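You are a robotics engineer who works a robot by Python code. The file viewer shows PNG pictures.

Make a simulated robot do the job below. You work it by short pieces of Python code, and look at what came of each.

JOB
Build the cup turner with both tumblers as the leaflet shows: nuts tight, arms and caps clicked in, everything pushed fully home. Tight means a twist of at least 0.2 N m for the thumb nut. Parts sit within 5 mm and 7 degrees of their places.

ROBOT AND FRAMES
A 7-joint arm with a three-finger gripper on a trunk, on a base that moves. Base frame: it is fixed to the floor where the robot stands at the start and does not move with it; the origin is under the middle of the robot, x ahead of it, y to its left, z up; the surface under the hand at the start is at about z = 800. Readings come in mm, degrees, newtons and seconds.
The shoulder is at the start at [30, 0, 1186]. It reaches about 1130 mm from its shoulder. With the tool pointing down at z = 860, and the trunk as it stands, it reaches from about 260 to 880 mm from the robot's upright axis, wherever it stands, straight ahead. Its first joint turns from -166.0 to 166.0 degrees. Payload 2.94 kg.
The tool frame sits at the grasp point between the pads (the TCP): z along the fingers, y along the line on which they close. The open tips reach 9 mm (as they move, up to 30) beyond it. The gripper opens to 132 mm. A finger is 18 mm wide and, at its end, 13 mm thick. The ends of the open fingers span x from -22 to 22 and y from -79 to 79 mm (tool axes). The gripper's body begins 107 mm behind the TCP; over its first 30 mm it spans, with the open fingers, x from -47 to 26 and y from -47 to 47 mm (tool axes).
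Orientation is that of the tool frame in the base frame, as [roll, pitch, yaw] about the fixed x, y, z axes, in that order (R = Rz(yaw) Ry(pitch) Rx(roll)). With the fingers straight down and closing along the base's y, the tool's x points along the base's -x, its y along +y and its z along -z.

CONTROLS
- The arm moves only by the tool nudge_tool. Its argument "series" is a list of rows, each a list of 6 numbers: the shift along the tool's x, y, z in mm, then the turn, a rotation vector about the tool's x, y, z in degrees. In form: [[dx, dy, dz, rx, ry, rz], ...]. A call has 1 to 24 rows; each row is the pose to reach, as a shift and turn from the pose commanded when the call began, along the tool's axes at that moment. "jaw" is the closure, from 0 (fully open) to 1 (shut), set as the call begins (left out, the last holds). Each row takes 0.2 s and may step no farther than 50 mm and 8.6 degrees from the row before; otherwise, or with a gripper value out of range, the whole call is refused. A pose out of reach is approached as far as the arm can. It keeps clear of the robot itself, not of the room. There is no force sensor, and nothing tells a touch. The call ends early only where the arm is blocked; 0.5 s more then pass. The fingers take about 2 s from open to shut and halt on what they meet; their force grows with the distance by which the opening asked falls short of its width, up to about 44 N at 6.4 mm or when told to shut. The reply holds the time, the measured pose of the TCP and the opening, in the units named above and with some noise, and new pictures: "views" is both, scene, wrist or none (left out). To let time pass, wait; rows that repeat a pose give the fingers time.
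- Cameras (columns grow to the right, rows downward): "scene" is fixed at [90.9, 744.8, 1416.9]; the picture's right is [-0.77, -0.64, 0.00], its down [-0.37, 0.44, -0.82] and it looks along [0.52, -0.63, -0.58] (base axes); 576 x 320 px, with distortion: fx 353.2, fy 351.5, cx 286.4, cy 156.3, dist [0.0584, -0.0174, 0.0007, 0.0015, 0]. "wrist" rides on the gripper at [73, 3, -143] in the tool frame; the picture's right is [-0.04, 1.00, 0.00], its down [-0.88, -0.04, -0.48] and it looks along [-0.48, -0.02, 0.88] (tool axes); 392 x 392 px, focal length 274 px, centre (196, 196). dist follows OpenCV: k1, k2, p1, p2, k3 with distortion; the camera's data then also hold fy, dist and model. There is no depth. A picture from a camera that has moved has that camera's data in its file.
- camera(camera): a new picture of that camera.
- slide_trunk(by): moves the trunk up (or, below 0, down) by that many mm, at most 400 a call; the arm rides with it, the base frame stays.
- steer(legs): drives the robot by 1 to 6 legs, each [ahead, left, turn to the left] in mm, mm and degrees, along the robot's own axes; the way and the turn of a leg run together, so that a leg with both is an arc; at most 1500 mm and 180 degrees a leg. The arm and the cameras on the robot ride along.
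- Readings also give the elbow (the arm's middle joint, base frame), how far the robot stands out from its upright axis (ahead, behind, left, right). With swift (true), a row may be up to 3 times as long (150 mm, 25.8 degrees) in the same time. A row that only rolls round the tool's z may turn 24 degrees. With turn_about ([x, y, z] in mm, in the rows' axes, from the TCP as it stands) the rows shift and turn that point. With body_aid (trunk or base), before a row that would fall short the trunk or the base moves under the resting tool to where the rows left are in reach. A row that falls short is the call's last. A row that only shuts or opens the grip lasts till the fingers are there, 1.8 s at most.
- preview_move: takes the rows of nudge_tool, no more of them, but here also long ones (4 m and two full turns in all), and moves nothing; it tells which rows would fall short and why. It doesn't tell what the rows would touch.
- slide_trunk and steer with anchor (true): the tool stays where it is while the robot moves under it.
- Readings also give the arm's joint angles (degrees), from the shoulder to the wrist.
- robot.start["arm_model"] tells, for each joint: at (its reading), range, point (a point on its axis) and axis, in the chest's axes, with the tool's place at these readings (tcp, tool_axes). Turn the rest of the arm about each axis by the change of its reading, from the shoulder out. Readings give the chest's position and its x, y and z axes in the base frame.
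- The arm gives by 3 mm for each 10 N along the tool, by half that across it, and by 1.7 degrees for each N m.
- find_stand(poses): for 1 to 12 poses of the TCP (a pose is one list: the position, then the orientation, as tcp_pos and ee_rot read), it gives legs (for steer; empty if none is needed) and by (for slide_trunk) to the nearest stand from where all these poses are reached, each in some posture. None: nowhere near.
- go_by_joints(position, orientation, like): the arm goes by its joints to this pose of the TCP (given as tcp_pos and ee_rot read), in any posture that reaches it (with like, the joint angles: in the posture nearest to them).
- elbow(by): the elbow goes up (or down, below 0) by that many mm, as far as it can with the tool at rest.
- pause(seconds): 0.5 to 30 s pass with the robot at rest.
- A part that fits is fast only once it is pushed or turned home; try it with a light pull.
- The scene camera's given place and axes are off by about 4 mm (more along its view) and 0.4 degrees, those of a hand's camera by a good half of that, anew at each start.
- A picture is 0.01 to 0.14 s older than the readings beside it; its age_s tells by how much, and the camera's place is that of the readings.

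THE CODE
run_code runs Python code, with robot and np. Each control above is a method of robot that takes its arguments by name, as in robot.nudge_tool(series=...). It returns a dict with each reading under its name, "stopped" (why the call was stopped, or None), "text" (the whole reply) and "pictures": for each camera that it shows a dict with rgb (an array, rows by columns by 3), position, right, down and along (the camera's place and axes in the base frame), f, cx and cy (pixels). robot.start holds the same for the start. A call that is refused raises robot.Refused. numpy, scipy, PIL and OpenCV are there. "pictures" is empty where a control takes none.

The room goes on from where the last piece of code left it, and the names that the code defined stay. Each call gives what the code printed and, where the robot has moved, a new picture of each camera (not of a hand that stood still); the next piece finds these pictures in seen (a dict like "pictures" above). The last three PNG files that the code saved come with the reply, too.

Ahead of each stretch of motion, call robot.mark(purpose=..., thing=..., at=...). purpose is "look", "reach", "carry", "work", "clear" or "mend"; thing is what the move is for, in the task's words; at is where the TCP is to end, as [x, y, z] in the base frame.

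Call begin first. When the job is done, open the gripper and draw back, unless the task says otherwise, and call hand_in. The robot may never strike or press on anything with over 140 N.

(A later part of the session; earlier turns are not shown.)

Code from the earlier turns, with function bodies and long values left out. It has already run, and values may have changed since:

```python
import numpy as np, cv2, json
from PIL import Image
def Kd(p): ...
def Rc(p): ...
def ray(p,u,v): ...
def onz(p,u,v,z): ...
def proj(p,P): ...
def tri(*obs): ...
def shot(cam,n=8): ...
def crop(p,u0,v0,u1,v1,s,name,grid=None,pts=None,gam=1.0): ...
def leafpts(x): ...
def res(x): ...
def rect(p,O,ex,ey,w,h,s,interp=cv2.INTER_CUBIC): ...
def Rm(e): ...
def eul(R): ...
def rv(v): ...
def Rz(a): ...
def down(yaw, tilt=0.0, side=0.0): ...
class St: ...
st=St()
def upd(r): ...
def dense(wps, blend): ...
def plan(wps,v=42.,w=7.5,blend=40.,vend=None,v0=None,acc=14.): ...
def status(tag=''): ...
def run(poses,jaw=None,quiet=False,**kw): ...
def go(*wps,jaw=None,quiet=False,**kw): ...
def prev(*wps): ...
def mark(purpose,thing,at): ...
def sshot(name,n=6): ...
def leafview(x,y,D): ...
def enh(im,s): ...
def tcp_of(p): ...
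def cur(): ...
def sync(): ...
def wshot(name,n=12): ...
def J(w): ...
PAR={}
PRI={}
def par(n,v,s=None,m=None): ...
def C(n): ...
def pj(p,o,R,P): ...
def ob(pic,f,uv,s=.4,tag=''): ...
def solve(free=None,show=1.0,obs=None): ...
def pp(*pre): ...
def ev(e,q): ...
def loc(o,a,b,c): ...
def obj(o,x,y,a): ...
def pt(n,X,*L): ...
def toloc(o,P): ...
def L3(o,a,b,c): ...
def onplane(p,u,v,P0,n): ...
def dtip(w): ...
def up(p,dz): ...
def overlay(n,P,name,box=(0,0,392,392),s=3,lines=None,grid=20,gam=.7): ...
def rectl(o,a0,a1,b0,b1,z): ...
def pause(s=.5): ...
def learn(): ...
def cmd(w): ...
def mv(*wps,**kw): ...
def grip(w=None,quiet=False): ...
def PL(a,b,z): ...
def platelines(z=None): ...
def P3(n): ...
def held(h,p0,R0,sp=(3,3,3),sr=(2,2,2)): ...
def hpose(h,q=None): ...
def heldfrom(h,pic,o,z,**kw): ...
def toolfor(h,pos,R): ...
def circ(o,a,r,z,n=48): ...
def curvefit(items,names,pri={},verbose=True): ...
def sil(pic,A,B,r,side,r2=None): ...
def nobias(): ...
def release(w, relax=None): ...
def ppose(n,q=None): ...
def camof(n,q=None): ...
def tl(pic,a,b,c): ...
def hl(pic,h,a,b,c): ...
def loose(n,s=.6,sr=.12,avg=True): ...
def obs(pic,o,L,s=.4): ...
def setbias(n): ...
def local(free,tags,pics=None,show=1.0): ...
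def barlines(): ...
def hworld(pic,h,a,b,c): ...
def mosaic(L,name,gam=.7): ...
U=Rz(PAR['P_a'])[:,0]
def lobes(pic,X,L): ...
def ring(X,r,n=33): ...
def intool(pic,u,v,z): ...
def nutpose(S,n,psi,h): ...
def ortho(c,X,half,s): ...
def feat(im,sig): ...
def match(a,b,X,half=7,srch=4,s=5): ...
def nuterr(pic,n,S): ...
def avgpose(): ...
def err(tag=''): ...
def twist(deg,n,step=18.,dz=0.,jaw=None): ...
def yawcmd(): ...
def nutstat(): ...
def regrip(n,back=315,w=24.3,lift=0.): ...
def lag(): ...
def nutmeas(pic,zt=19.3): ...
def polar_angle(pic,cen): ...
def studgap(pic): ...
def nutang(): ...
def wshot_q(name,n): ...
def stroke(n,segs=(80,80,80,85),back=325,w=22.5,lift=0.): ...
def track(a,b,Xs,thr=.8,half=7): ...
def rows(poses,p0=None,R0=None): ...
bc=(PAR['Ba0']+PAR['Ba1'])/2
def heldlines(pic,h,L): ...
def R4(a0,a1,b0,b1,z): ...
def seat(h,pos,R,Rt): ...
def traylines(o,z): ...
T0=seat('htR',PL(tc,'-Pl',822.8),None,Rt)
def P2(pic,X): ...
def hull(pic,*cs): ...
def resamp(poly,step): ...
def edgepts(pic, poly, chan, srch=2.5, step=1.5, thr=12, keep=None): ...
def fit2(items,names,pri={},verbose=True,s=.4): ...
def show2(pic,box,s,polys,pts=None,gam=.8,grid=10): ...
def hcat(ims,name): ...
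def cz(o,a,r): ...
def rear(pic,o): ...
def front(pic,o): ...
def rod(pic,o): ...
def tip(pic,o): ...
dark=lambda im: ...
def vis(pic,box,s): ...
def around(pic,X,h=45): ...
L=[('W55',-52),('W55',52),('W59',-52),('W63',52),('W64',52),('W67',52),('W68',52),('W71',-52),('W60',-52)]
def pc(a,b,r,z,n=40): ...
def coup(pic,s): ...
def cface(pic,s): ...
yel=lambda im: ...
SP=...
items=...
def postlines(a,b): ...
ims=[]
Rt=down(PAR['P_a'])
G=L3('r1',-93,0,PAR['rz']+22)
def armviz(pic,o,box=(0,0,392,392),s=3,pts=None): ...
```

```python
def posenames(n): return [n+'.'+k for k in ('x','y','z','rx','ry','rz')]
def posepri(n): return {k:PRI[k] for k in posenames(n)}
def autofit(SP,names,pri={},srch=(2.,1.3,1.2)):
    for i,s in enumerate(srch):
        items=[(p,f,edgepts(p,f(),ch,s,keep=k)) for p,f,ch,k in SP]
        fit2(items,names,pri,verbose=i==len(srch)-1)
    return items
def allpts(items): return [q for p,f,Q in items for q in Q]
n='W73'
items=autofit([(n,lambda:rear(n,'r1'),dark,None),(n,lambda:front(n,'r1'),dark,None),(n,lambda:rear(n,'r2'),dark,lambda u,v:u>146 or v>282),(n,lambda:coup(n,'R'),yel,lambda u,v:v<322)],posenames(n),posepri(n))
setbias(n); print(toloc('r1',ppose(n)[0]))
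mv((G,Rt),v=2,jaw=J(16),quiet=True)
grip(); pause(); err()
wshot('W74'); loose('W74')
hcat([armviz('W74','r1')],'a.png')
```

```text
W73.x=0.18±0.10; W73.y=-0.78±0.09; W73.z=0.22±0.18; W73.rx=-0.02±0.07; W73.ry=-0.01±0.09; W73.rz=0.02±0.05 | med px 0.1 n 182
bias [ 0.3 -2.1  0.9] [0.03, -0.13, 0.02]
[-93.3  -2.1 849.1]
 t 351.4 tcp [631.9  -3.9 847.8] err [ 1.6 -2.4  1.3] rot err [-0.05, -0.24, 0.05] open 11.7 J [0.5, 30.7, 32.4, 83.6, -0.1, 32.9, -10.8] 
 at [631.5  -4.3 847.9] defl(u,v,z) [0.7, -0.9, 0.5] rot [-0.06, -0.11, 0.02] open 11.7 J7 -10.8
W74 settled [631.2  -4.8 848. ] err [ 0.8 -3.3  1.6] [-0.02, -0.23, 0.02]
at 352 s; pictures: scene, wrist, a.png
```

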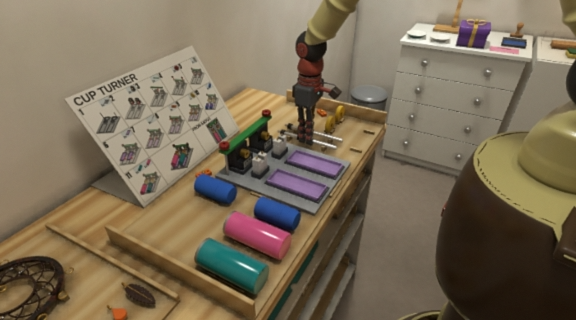

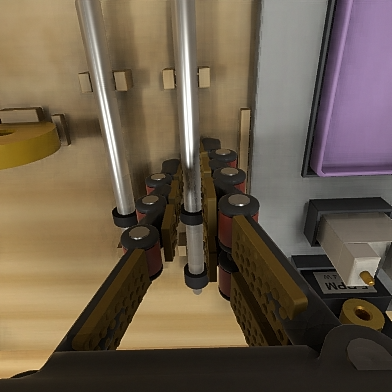

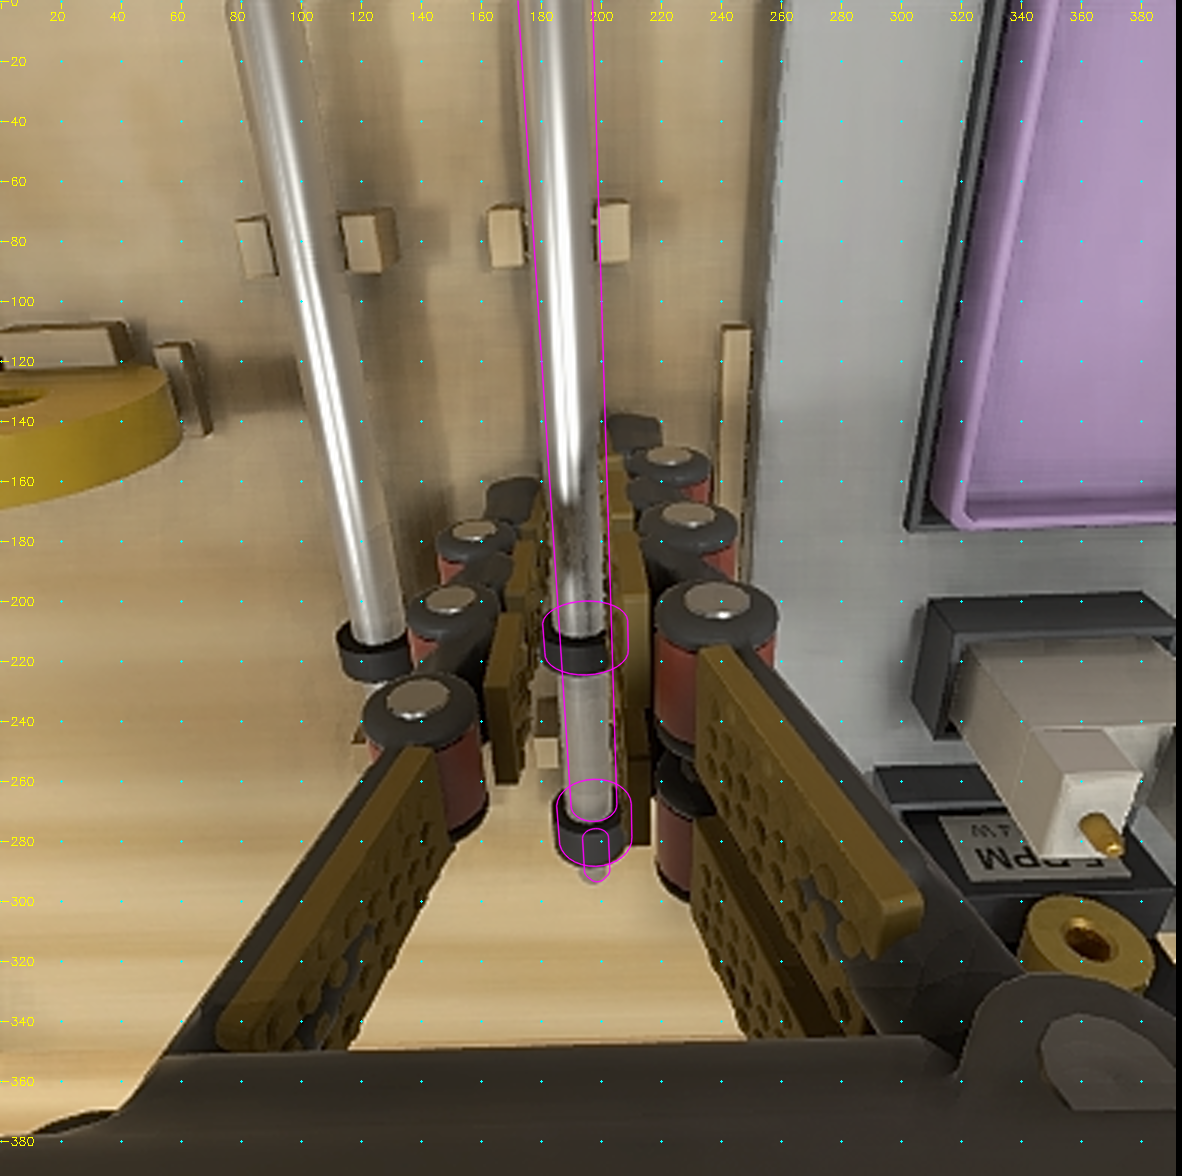

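```python
n='W74'
items=autofit([(n,lambda:front(n,'r2'),dark,lambda u,v:u<132),(n,lambda:coup(n,'R'),yel,lambda u,v:v<322)],posenames(n),posepri(n))
heldfrom('ha1',n,'r1',PAR['rz'],sp=(2,2,1),sr=(.1,.6,1))
def hc(pic,h,a,r,nn=32):
    p,R=hpose(h); tp,tR=ppose(pic); t=np.linspace(0,2*np.pi,nn+1); a=ev(a,PAR); r=ev(r,PAR)
    return tp+(p+np.c_[np.full(nn+1,a),r*np.cos(t),r*np.sin(t)]@R.T)@tR.T
def hrear(pic,h): return hull(pic,hc(pic,h,0,'Rc'),hc(pic,h,'-Rl','Rc'))
def hfront(pic,h): return hull(pic,hc(pic,h,'-Rf0','Rc'),hc(pic,h,'-Rf1','Rc'))
def hrod(pic,h): return hull(pic,hc(pic,h,'-Rl','Rr'),hc(pic,h,'-RL+5','Rr'),hc(pic,h,'-RL','Rr-2'))
def htip(pic,h): return hull(pic,hc(pic,h,0,'Rtr'),hc(pic,h,'RtL-2','Rtr'),hc(pic,h,'RtL','Rtr-1.2'))
def hn(h): return [h+k for k in ('_tx','_ty','_tz','_ry','_rz')]
print(hpose('ha1')[0])
mark('carry','left arm',PL(-48.65-93,51.5,915))
mv((up(G,30),Rt),(up(G,80)-30*U,Rt),(PL(-48.65-93,51.5,930),Rt),(PL(-48.65-93,51.5,915),Rt),v=30,blend=25,vend=3,acc=6); pause(); err()
wshot('W75'); loose('W75')
n='W75'
hcat([show2(n,(100,130,330,360),5,[f(n,'ha1') for f in (hrear,hfront,hrod,htip)]+[coup(n,'L'),coup(n,'R')]+[P2(n,l) for l in postlines(bc,51.6)])],'a.png')
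```

```text
W74.x=-0.14±0.12; W74.y=1.57±0.16; W74.z=-0.40±0.18; W74.rx=-0.05±0.10; W74.ry=0.01±0.12; W74.rz=0.07±0.08 | med px 0.1 n 81
[-92.7   1.4  22.8]
 t 355.2 tcp [561.5 196.7 916.7] err [-1.  -1.   2.6] rot err [-0.05, -0.24, 0.05] open 11.7 J [-20.2, 20.8, 32.2, 90.7, -0.1, 35.9, 9.9] 
 at [562.7 197.4 916. ] defl(u,v,z) [0.2, 1.8, 1.0] rot [-0.05, -0.04, 0.1] open 11.7 J7 10.0
W75 settled [563.7 197.7 915.9] err [ 1.1 -0.   1.8] [-0.06, -0.2, 0.19]
at 356 s; pictures: scene, wrist, a.png
```

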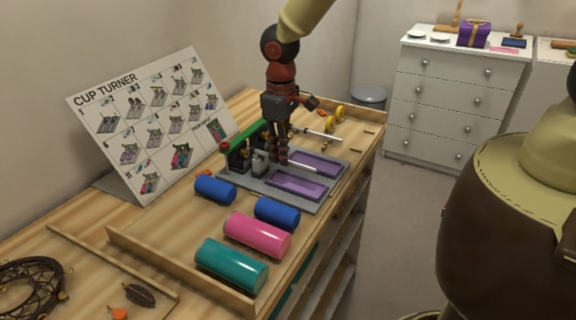

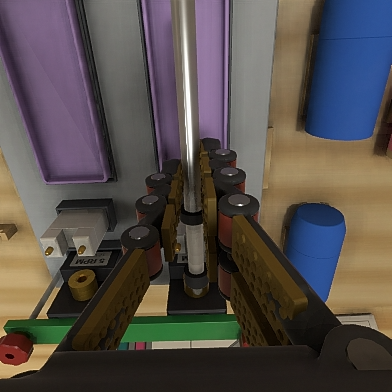

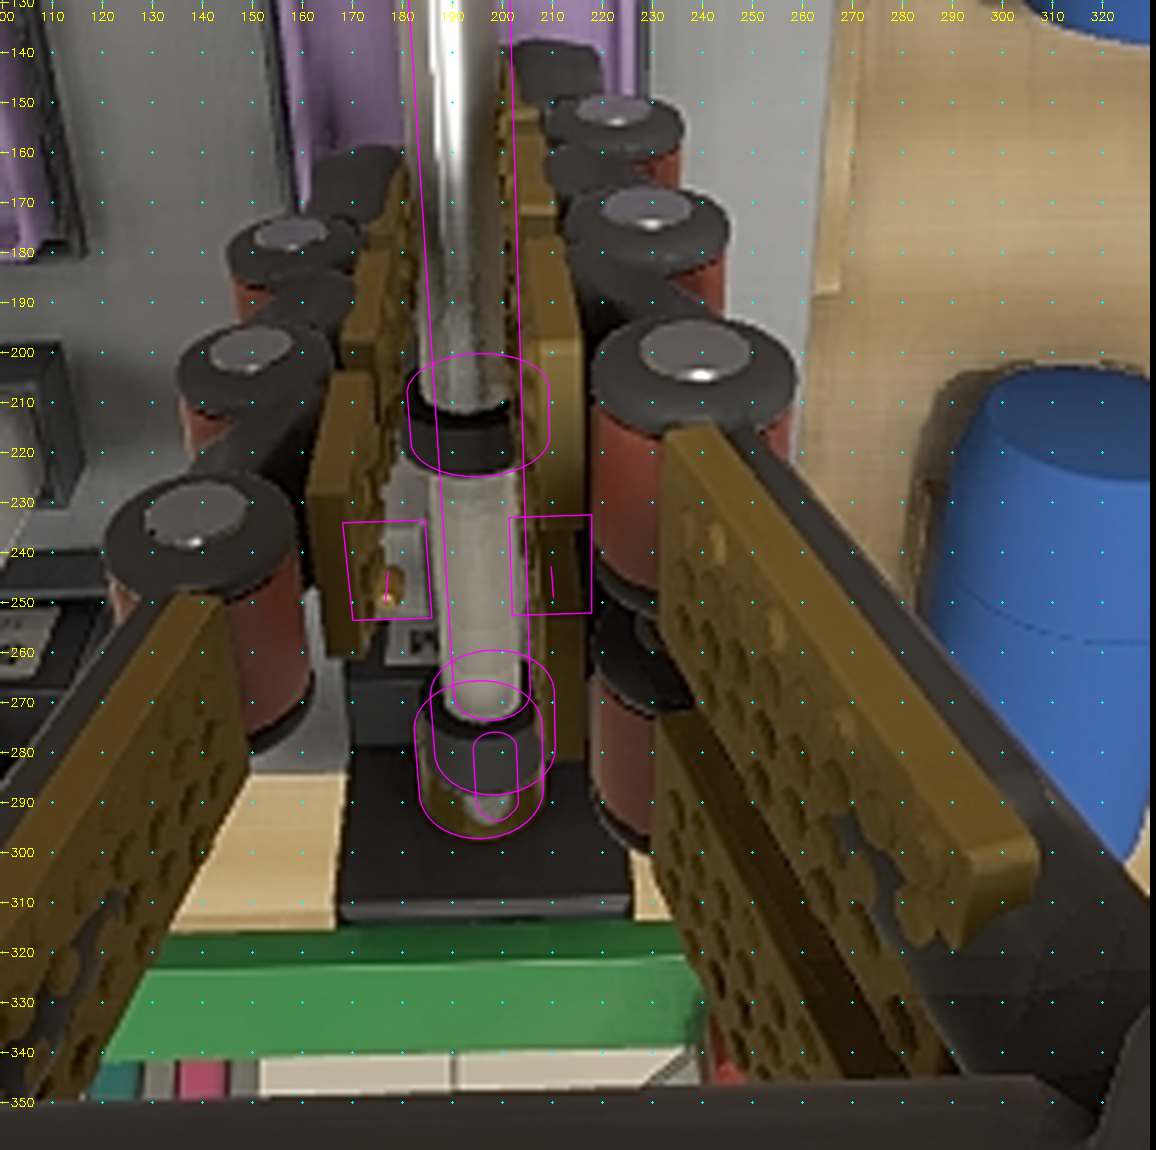

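```python
def heldfrom(h,pic,o,z,**kw):
    tp,tR=ppose(pic); held(h,tR.T@(L3(o,0,0,z)-tp),tR.T@Rz(PAR[o+'_a']),**kw)
heldfrom('ha1','W74','r1',PAR['rz'],sp=(1,1,.5),sr=(.1,.3,.5)); print(hpose('ha1')[0])
grn=lambda im:im[...,1]-.5*im[...,0]-.5*im[...,2]
notpur=lambda im:im[...,1]-im[...,2]
it1=autofit([('W74',lambda:hrear('W74','ha1'),dark,lambda u,v:v>268),('W74',lambda:hfront('W74','ha1'),dark,lambda u,v:v>221),('W75',lambda:hfront('W75','ha1'),dark,lambda u,v:v>219 and u<201),('W75',lambda:hrod('W75','ha1'),notpur,lambda u,v:v<130)],hn('ha1'),{k:PRI[k] for k in hn('ha1')})
n='W75'
hcat([show2('W74',(160,0,240,310),4,[f('W74','ha1') for f in (hrear,hfront,hrod,htip)],allpts(it1[:2])),show2(n,(160,0,240,310),4,[f(n,'ha1') for f in (hrear,hfront,hrod,htip)],allpts(it1[2:])),
 show2(n,(10,150,140,330),6,[coup(n,'R')]+[P2(n,l) for l in postlines(bc,-52)+platelines()])],'a.png')
```

```text
[-92.5  -0.3  22.4]
ha1_tx=-93.08±0.25; ha1_ty=-0.23±0.08; ha1_tz=22.79±0.27; ha1_ry=-0.28±0.13; ha1_rz=-0.05±0.03 | med px 0.1 n 226
at 356 s; pictures: a.png
```

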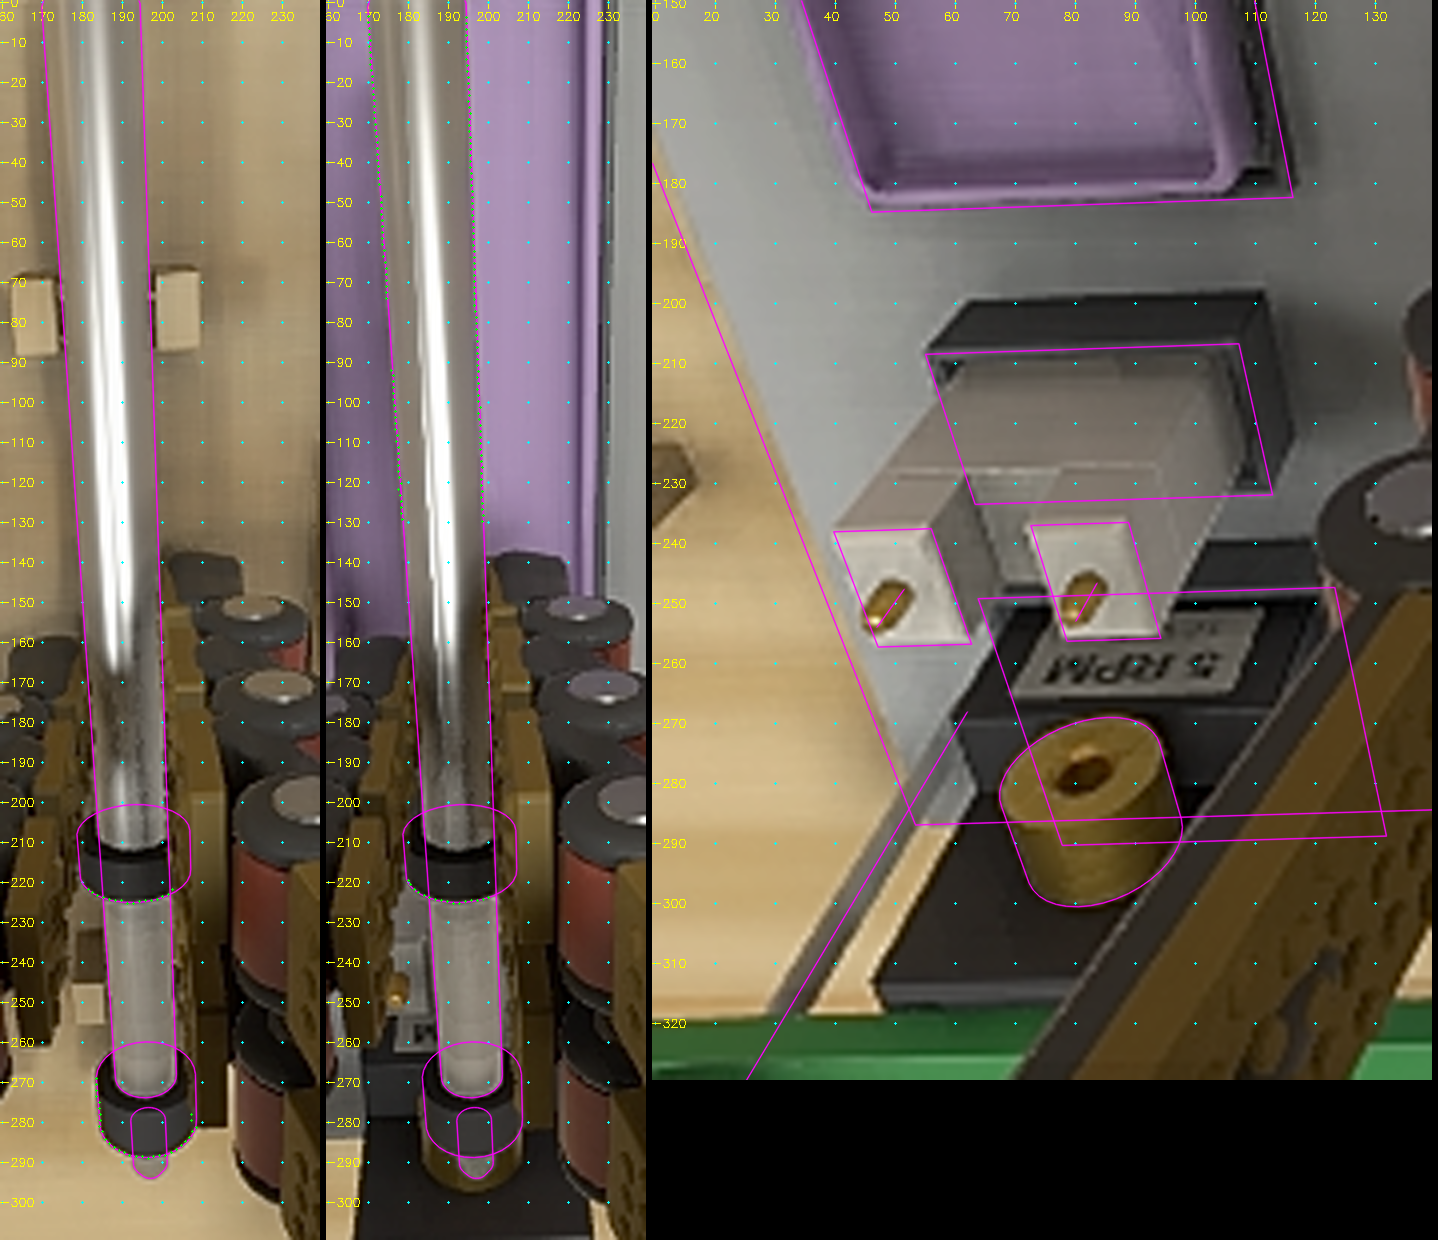

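```python
PAR['ha1_tx']=-92.85;PAR['ha1_tz']=22.6;PAR['ha1_ry']=-.12
for k,v in dict(QaL=bc,QaR=bc,QbL=51.6,QbR=-52.).items(): par(k,v)
def ptop(pic,s,side):
    Q=PAR; a,b=Q['Qa'+s],Q['Qb'+s]
    return hull(pic,rectl('P',a-Q['Qt'],a+Q['Qt'],b+side*Q['Qn'],b+side*Q['Qw'],Q['zp']+Q['QH']))
blu=lambda im:im[...,2]
n='W75'
obs(n,'P',[('Ba0','-Pl-Bw','zp+Bh',55.3,208.3),('Ba0','-Pl+Bw','zp+Bh',107.2,206.5)])
items=autofit([(n,lambda:coup(n,'R'),yel,lambda u,v:u<93 or v<280),(n,lambda:ptop(n,'R',1),blu,lambda u,v:v<240 or v>255),(n,lambda:coup(n,'L'),yel,lambda u,v:v>288)],posenames(n),posepri(n))
setbias(n)
def rodat(pic,h):
    p,R=hpose(h); tp,tR=ppose(pic); o=toloc('P',tp+tR@p); d=Rz(PAR['P_a']).T@tR@R[:,0]; print(pic,'origin',np.round(o,2),'yaw,pitch',np.round(np.degrees(d[1:]),2)); return o
rodat(n,'ha1')
A0,Ra=toolfor('ha1',PL(-48.65,51.5,871.8),Rz(PAR['P_a'])); print(A0)
mv((up(A0,17),Ra),(up(A0,9),Ra),v=4,blend=3,vend=2); pause(); err()
wshot('W76'); loose('W76'); n='W76'
items=autofit([(n,lambda:coup(n,'R'),yel,None),(n,lambda:ptop(n,'R',1),blu,None),(n,lambda:ptop(n,'R',-1),blu,None),(n,lambda:coup(n,'L'),yel,lambda u,v:v>288)],posenames(n),posepri(n)); rodat(n,'ha1')
hcat([show2(n,(20,170,260,340),6,[f(n,'ha1') for f in (hrear,hfront,htip)]+[coup(n,'L'),coup(n,'R')]+[ptop(n,s,d) for s in 'LR' for d in (-1,1)],allpts(items))],'a.png')
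```

```text
W75.x=0.25±0.26; W75.y=-0.53±0.32; W75.z=0.27±0.42; W75.rx=-0.16±0.12; W75.ry=0.46±0.16; W75.rz=-0.08±0.10 | med px 0.12 n 104
bias [ 1.4 -0.5  2.1] [-0.22, 0.26, 0.11]
W75 origin [-47.6  52.7 892.9] yaw,pitch [ 0.1 -0.4]
[563.  195.9 894.5]
 t 356.8 tcp [560.3 195.  902.7] err [-1.3 -1.5  1.3] rot err [0.05, -0.04, 0.15] open 11.2 J [-20.1, 21.5, 33.0, 90.8, 0.1, 34.1, 9.7] 
 at [560.9 195.6 902.6] defl(u,v,z) [-2.1, -0.0, -0.8] rot [0.28, -0.26, 0.01] open 11.2 J7 9.6
W76 settled [561.3 196.2 902.4] err [-0.2 -0.3  1. ] [0.06, 0.03, 0.1]
W76.x=1.23±0.18; W76.y=1.44±0.31; W76.z=-0.68±0.24; W76.rx=-0.70±0.12; W76.ry=-0.07±0.09; W76.rz=-0.69±0.12 | med px 0.18 n 196
W76 origin [-48.7  51.9 879.4] yaw,pitch [-0.7  0.2]
at 357 s; pictures: scene, wrist, a.png
```

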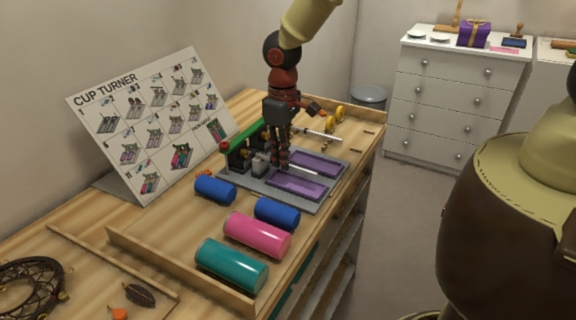

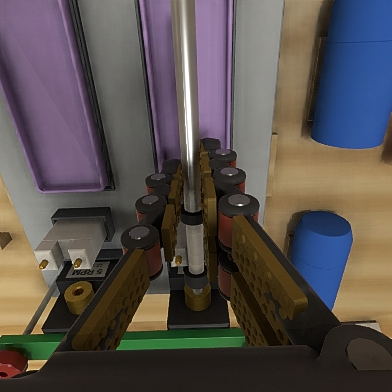

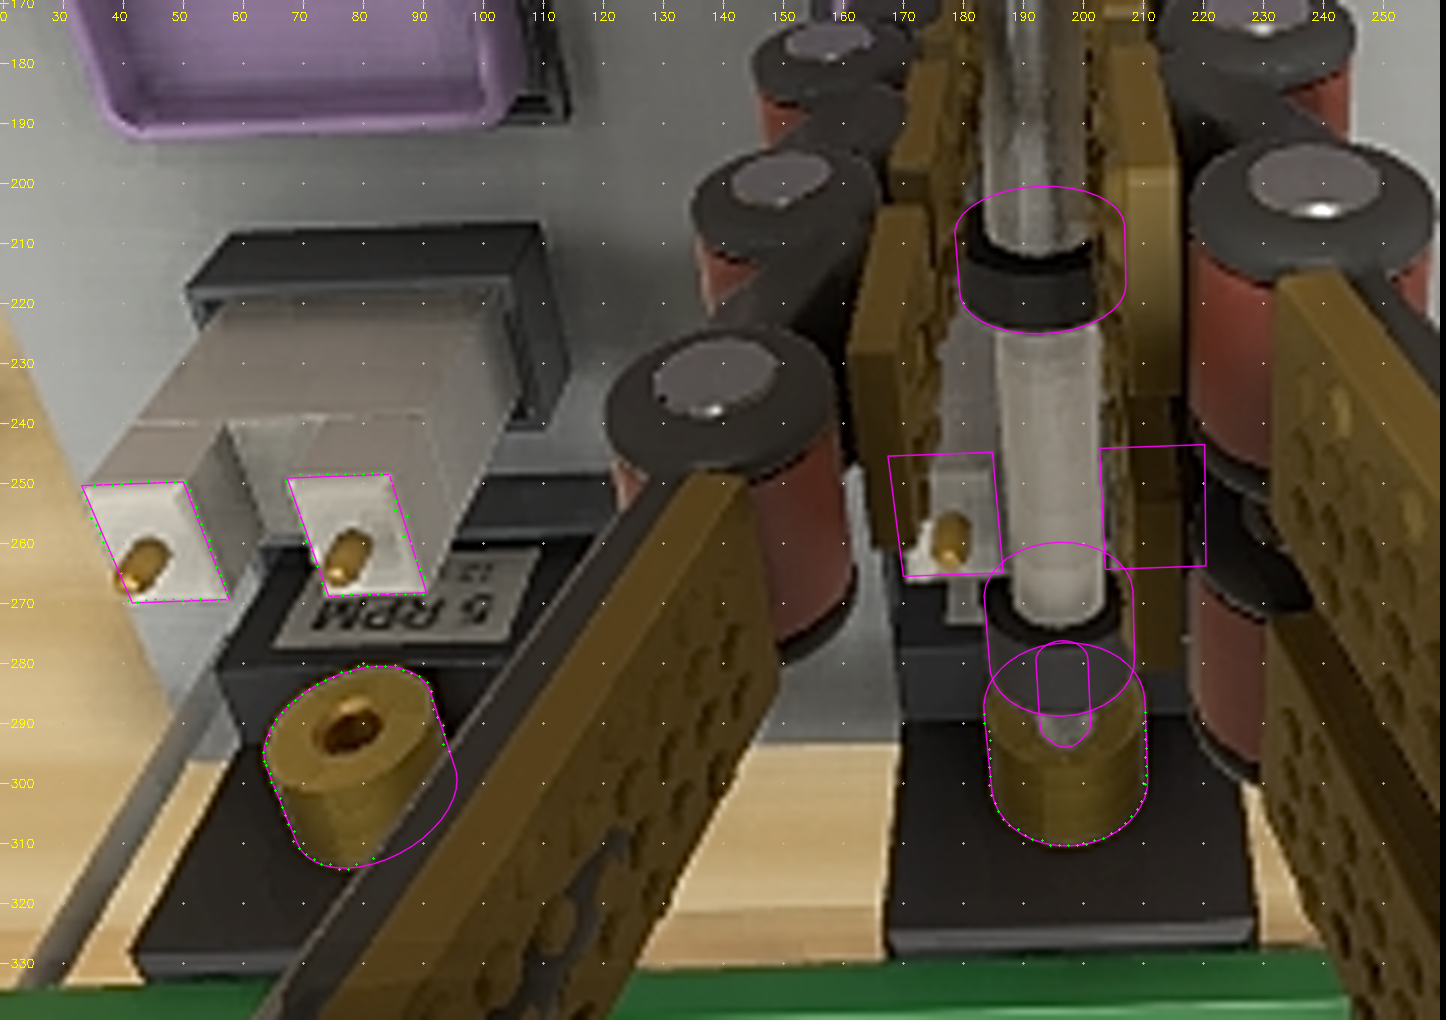

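```python
def autofit(SP,names,pri={},srch=(2.,1.3,1.2),s=1.2):
    for i,sr in enumerate(srch):
        items=[(p,f,edgepts(p,f(),ch,sr,keep=k)) for p,f,ch,k in SP]
        fit2(items,names,pri,verbose=i==len(srch)-1,s=s)
    return items
items=autofit([(n,lambda:coup(n,'R'),yel,lambda u,v:u<90 or v<290),(n,lambda:ptop(n,'R',1),blu,None),(n,lambda:ptop(n,'R',-1),blu,None),(n,lambda:coup(n,'L'),yel,lambda u,v:v>288)],posenames(n)+['QaR','QbR'],{**posepri(n),'QaR':(bc,.5),'QbR':(-52,.5)}); rodat(n,'ha1')
setbias(n)
mark('work','left arm into its coupling',A0+16*U)
mv((A0,Ra),(A0+5*U,Ra),(A0+18*U,Ra),v=3,blend=1,vend=2); pause(); err()
wshot('W77'); loose('W77'); n='W77'
items=autofit([(n,lambda:coup(n,'R'),yel,lambda u,v:u<86 or v<280),(n,lambda:ptop(n,'R',1),blu,None),(n,lambda:ptop(n,'R',-1),blu,None),(n,lambda:coup(n,'L'),yel,lambda u,v:v>288)],posenames(n),posepri(n)); rodat(n,'ha1')
hcat([show2(n,(20,170,260,340),6,[f(n,'ha1') for f in (hrear,hfront,htip)]+[coup(n,'L'),coup(n,'R')]+[ptop(n,s,d) for s in 'LR' for d in (-1,1)],allpts(items))],'a.png')
```

```text
W76.x=-0.05±0.41; W76.y=-0.61±0.28; W76.z=0.38±0.38; W76.rx=-0.05±0.11; W76.ry=-0.06±0.11; W76.rz=0.04±0.10; QaR=-72.80±0.29; QbR=-52.64±0.25 | med px 0.2 n 194
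W76 origin [-50.2  51.6 880.6] yaw,pitch [0.  0.3]
bias [-0.3 -0.9  1.4] [0.01, -0.03, 0.14]
 t 359.4 tcp [578.7 199.7 893.6] err [-2.3 -0.4  0.5] rot err [-0.1, 0.11, -0.03] open 11.2 J [-19.8, 24.7, 32.1, 87.4, -0.2, 35.7, 9.8] 
 at [578.7 199.1 893.1] defl(u,v,z) [-2.0, 0.3, -1.4] rot [-0.06, 0.11, -0.13] open 11.2 J7 9.7
W77 settled [578.7 198.7 892.7] err [-2.3 -1.4 -0.4] [0.0, 0.05, 0.05]
W77.x=0.40±0.33; W77.y=0.21±0.25; W77.z=1.34±0.38; W77.rx=-0.12±0.12; W77.ry=0.01±0.11; W77.rz=-0.05±0.10 | med px 0.17 n 204
W77 origin [-32.3  51.2 871.1] yaw,pitch [-0.1 -0.1]
at 360 s; pictures: scene, wrist, a.png
```

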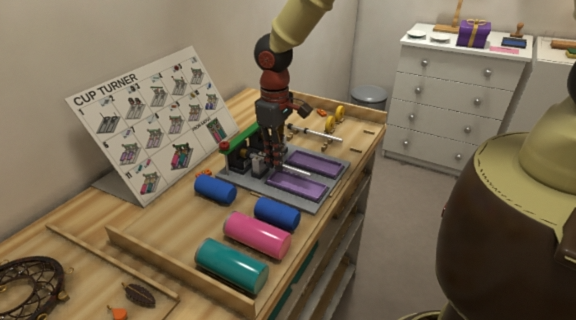

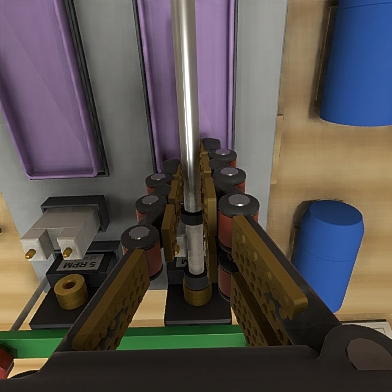

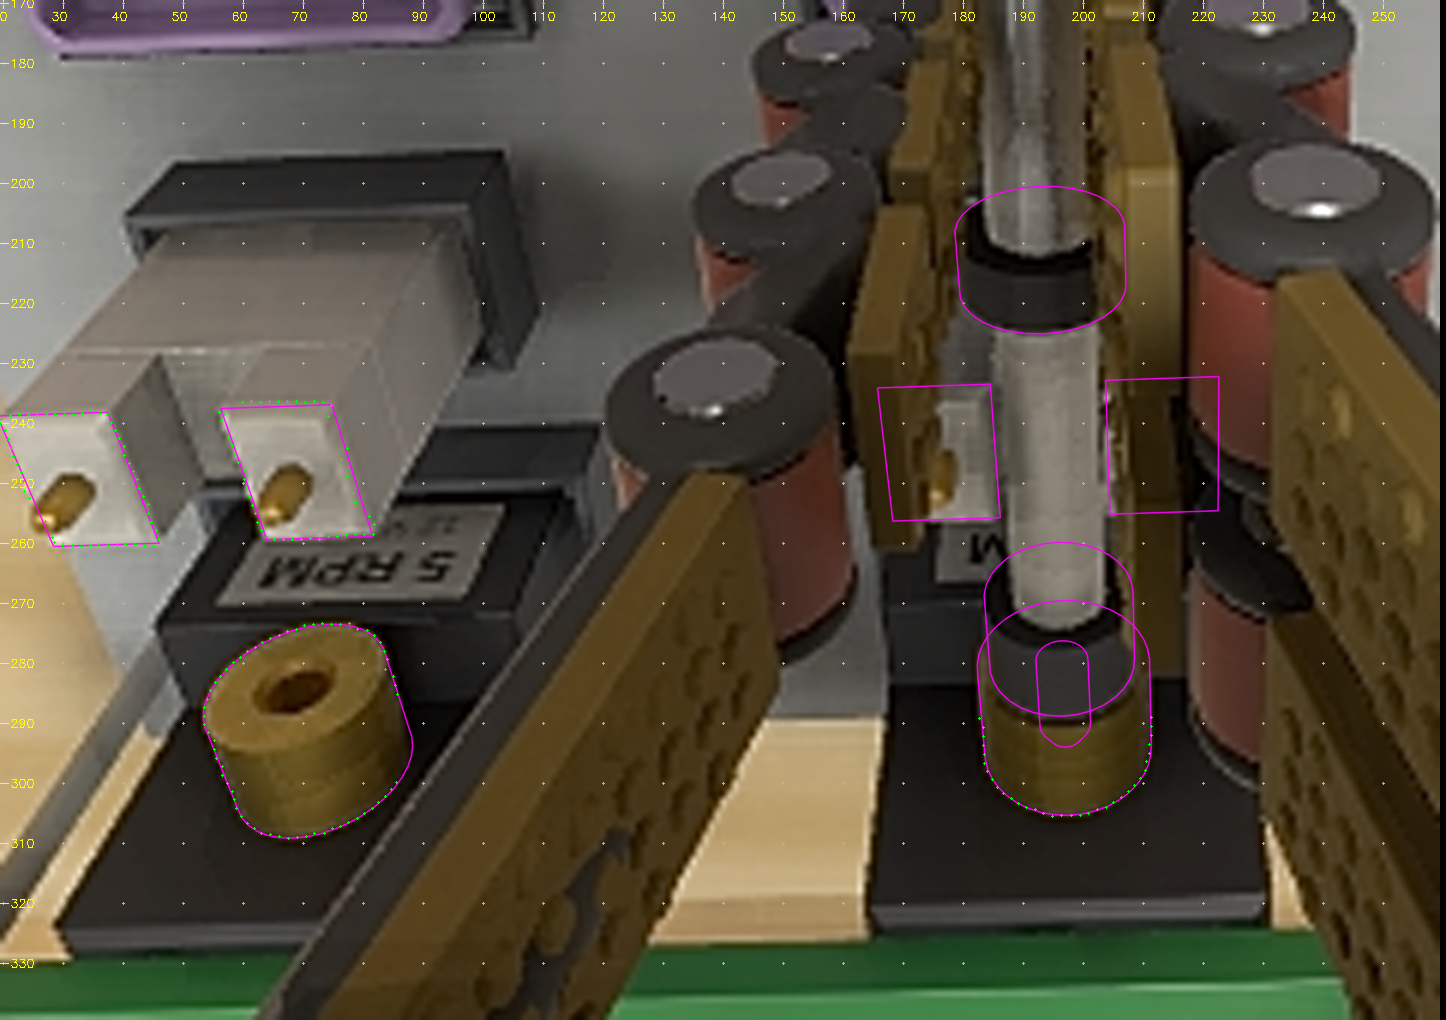

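```python
def chk(n,h,s):
    o={'L':'R','R':'L'}[s]
    wshot(n); loose(n)
    SP=[(n,lambda:coup(n,s),yel,lambda u,v:v>288),(n,lambda:ptop(n,o,1),blu,None),(n,lambda:ptop(n,o,-1),blu,None),(n,lambda:coup(n,o),yel,None)]
    items=autofit(SP,posenames(n),posepri(n)); rodat(n,h)
    return show2(n,(160,200,235,330),6,[hrear(n,h),coup(n,s)],allpts(items))
mv((A0+21.5*U,Ra),v=2); pause(); err(); i1=chk('W78','ha1','L')
mv((A0+14*U,Ra),v=2.5); pause(); err(); i2=chk('W79','ha1','L')
hcat([show2('W77',(160,200,235,330),6,[]),i1,i2],'a.png')
```

```text
t 360.3 tcp [578.7 199.6 893.5] err [-5.7 -1.1  0.4] rot err [-0.12, 0.21, -0.03] open 11.4 J [-19.8, 25.0, 32.0, 87.1, -0.1, 35.9, 9.7] 
 at [578.2 198.9 893.6] defl(u,v,z) [-6.0, 0.2, -0.8] rot [0.0, 0.28, -0.18] open 11.4 J7 9.6
W78 settled [577.6 198.3 893.8] err [-6.8 -2.4  0.7] [0.05, 0.28, -0.06]
W78.x=1.57±0.34; W78.y=0.59±0.24; W78.z=0.17±0.35; W78.rx=-0.11±0.12; W78.ry=-0.02±0.11; W78.rz=0.04±0.10 | med px 0.19 n 213
W78 origin [-32.3  51.2 870.8] yaw,pitch [-0.1 -0.3]
 t 361.7 tcp [578.8 199.5 893.5] err [1.8 0.1 0.4] rot err [-0.02, 0.23, -0.03] open 11.4 J [-19.8, 24.6, 32.1, 87.5, 0.1, 35.7, 9.6] 
 at [578.2 198.9 893.6] defl(u,v,z) [1.5, 0.1, -0.8] rot [0.03, 0.28, -0.18] open 11.4 J7 9.5
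W79 settled [577.7 198.2 893.8] err [ 0.6 -1.1  0.7] [0.11, 0.27, -0.06]
W79.x=1.49±0.34; W79.y=0.59±0.23; W79.z=0.17±0.34; W79.rx=-0.11±0.11; W79.ry=-0.03±0.11; W79.rz=0.03±0.10 | med px 0.18 n 215
W79 origin [-32.3  51.2 870.9] yaw,pitch [-0.2 -0.3]
at 362 s; pictures: scene, wrist, a.png
```

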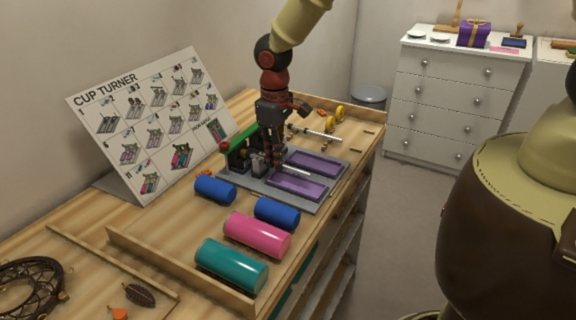

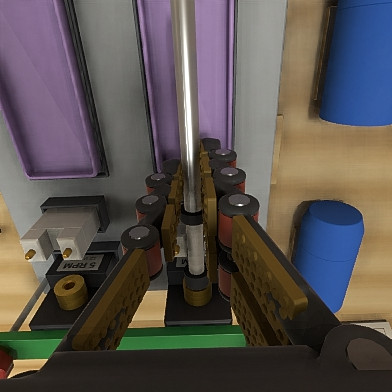

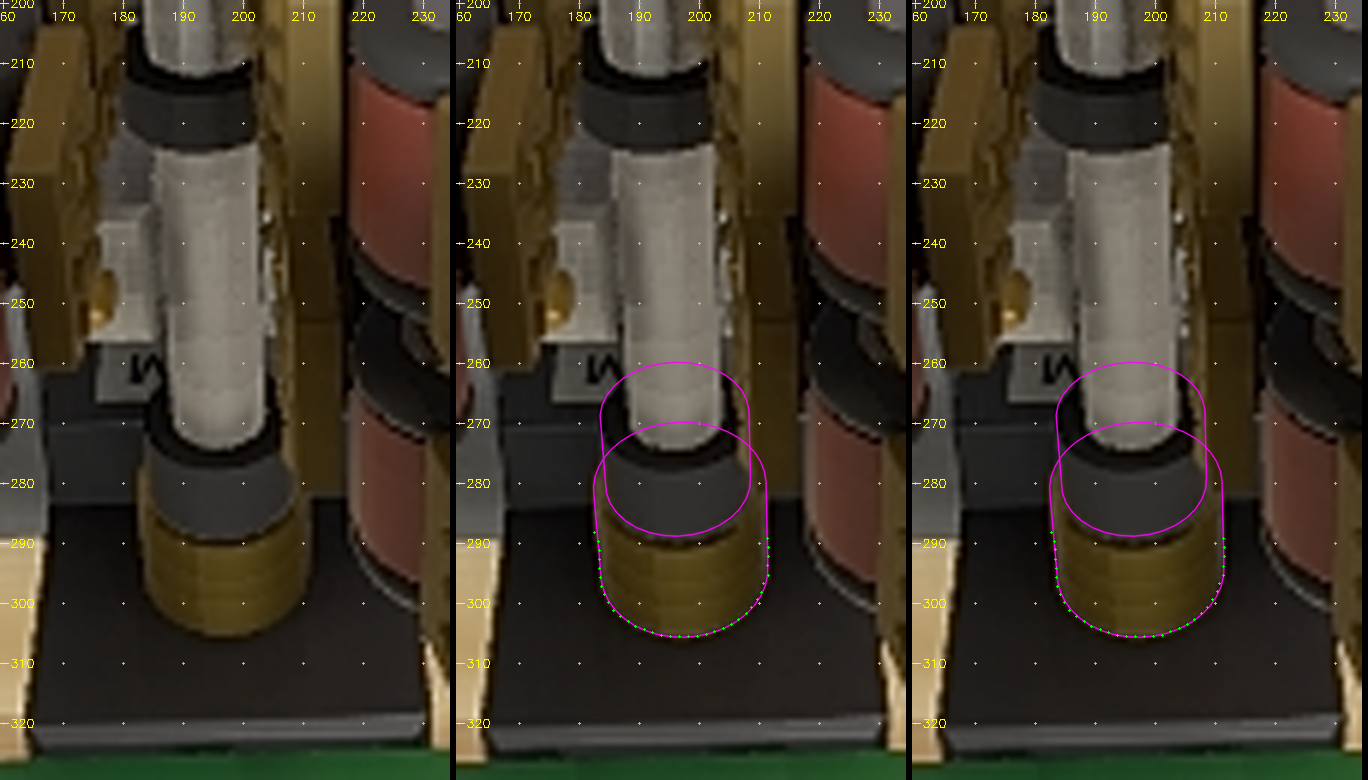

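```python
mv((A0+12.5*U,Ra),v=2); pause(); err(); i3=chk('W80','ha1','L')
hcat([i2,i3],'a.png')
```

```text
t 362.8 tcp [575.4 197.7 894.4] err [-0.2 -1.4  1.3] rot err [-0.1, 0.11, 0.17] open 11.4 J [-19.8, 24.2, 32.4, 88.1, 0.0, 35.4, 9.4] 
 at [575.2 198.1 894.5] defl(u,v,z) [-0.1, -0.0, 0.0] rot [-0.1, 0.16, -0.18] open 11.4 J7 9.7
W80 settled [574.5 198.2 894.8] err [-1.  -0.9  1.7] [-0.07, 0.16, 0.04]
W80.x=0.66±0.29; W80.y=-0.31±0.24; W80.z=-0.75±0.34; W80.rx=-0.10±0.12; W80.ry=0.02±0.11; W80.rz=-0.07±0.10 | med px 0.18 n 218
W80 origin [-36.4  50.9 871. ] yaw,pitch [-0.2 -0.2]
at 363 s; pictures: scene, wrist, a.png
```

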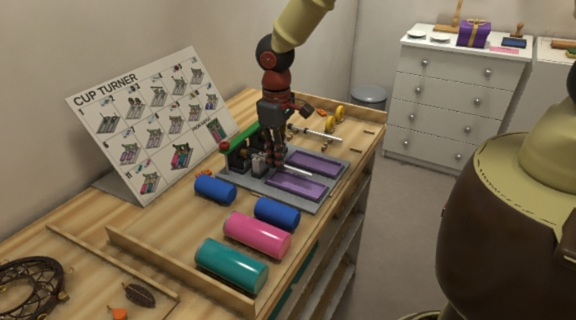

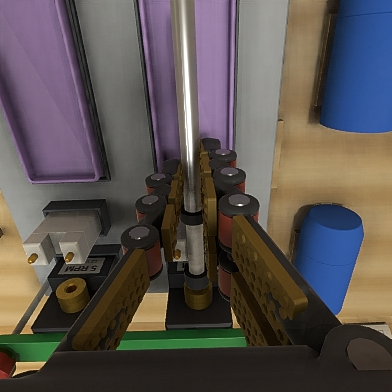

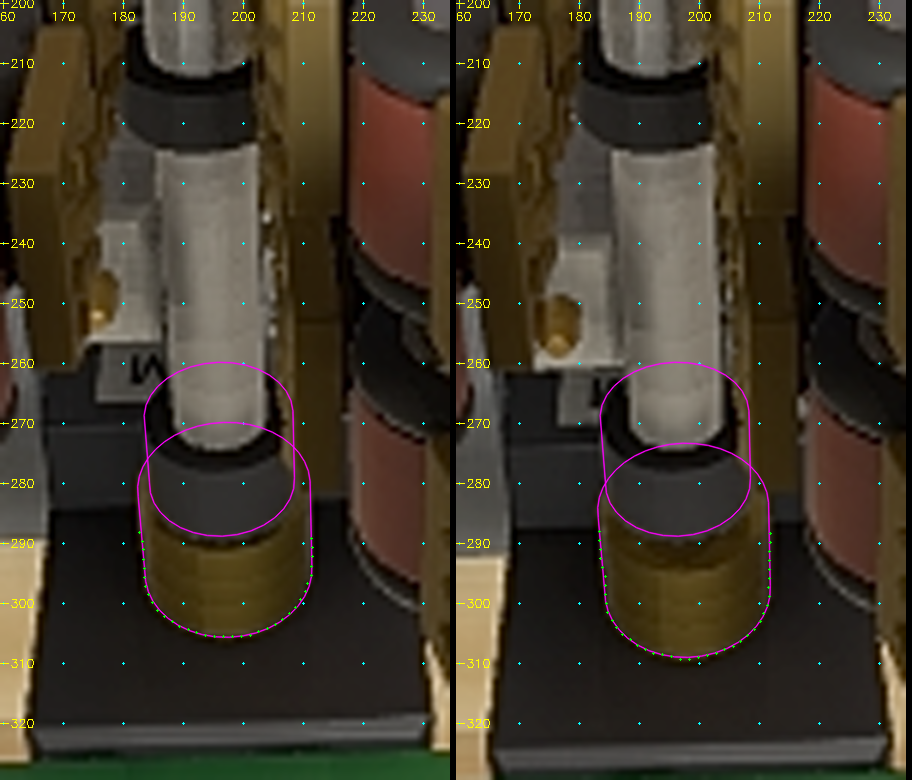

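```python
mark('mend','left arm into its coupling',A0+16*U)
mv((A0+20.5*U,Ra),v=2.5); pause(); err(); i1=chk('W81','ha1','L')
mv((A0+14.3*U,Ra),v=2.5,vend=1.5); pause(); err(); i2=chk('W82','ha1','L')
hcat([i3,i1,i2],'a.png')
```

```text
t 364.3 tcp [578.9 199.6 894.9] err [-4.5 -0.9  1.8] rot err [-0.02, 0.23, -0.13] open 11.4 J [-19.8, 25.1, 32.0, 87.0, 0.0, 36.0, 9.6] 
 at [579.4 199.8 894. ] defl(u,v,z) [-3.6, 0.8, -0.5] rot [-0.04, 0.36, -0.17] open 11.4 J7 9.5
W81 settled [579.9 200.  893.1] err [-3.6 -0.5 -0. ] [-0.03, 0.34, -0.04]
W81.x=-0.60±0.30; W81.y=-1.06±0.26; W81.z=0.95±0.32; W81.rx=-0.05±0.11; W81.ry=0.00±0.11; W81.rz=-0.03±0.10 | med px 0.18 n 211
W81 origin [-32.2  51.2 870.7] yaw,pitch [-0.2 -0.4]
 t 365.6 tcp [578.9 199.6 894.8] err [1.6 0.2 1.7] rot err [-0.0, 0.13, -0.03] open 11.4 J [-19.8, 24.7, 32.1, 87.4, 0.0, 35.7, 9.7] 
 at [579.  200.  894.8] defl(u,v,z) [2.2, 1.1, 0.3] rot [0.01, 0.1, -0.11] open 11.4 J7 9.7
W82 settled [579.1 200.5 894.7] err [1.8 1.1 1.6] [0.03, 0.11, 0.08]
W82.x=-0.06±0.31; W82.y=-1.65±0.26; W82.z=-0.67±0.38; W82.rx=-0.04±0.11; W82.ry=0.01±0.12; W82.rz=-0.08±0.10 | med px 0.19 n 213
W82 origin [-32.4  51.2 871.1] yaw,pitch [-0.1 -0.1]
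at 366 s; pictures: scene, wrist, a.png
```

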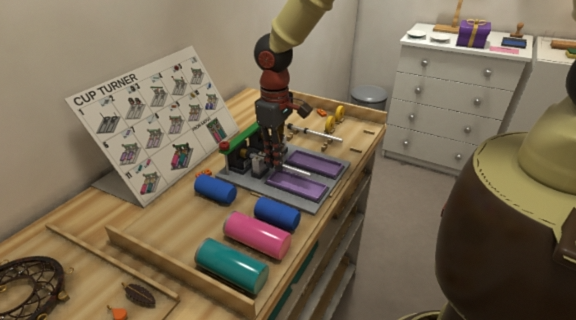

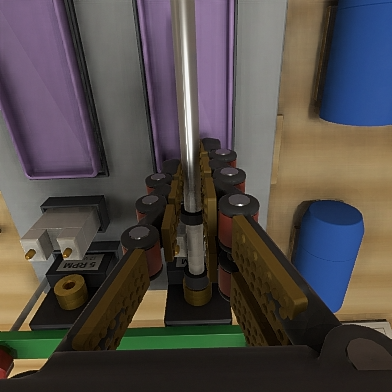

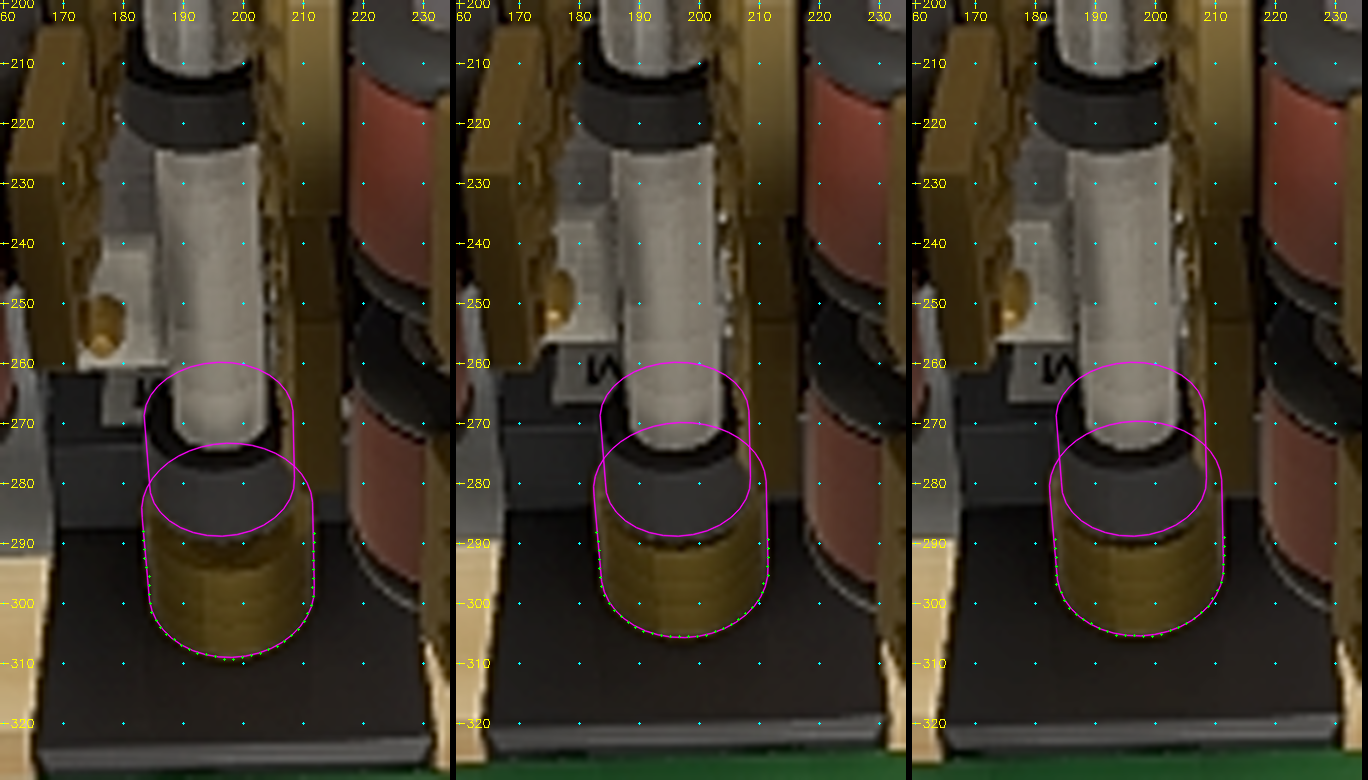

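```python
mark('clear','left arm',up(A0+16*U,35))
mv((A0+16*U,Ra),v=2,jaw=J(28),quiet=True); grip(28,quiet=True)
G=L3('r2',-93,0,PAR['rz']+22)
mark('reach','right arm',G)
st.b=np.array([.3,-1.8,1.2]); st.bR=rv([0,-.1,0])
mv((up(A0+16*U,42),Rt),(up(G,80),Rt),(G,Rt),v=30,blend=28,vend=3,acc=5); pause(); err()
n='W83'; wshot(n); loose(n)
items=autofit([(n,lambda:rear(n,'r2'),dark,None),(n,lambda:front(n,'r2'),dark,None)],posenames(n),posepri(n),s=.8)
print(toloc('r2',ppose(n)[0]))
hcat([armviz(n,'r2',pts=allpts(items))],'a.png')
```

```text
t 371.0 tcp [638.1 -49.7 847.4] err [-0.5 -2.7  1.2] rot err [-0.13, 0.08, -0.17] open 28.3 J [4.6, 31.7, 32.3, 81.4, -0.3, 34.5, -14.6] 
 at [638.1 -48.9 847.8] defl(u,v,z) [-0.7, -0.0, 0.5] rot [-0.16, 0.24, -0.14] open 28.3 J7 -14.6
W83 settled [638.1 -48.2 848.4] err [-0.5 -1.2  2.2] [-0.18, 0.2, -0.12]
W83.x=0.43±0.31; W83.y=-0.02±0.14; W83.z=-0.53±0.41; W83.rx=0.03±0.12; W83.ry=-0.05±0.11; W83.rz=-0.04±0.10 | med px 0.1 n 103
[-93.2   0.6 847.9]
at 371 s; pictures: scene, wrist, a.png
```

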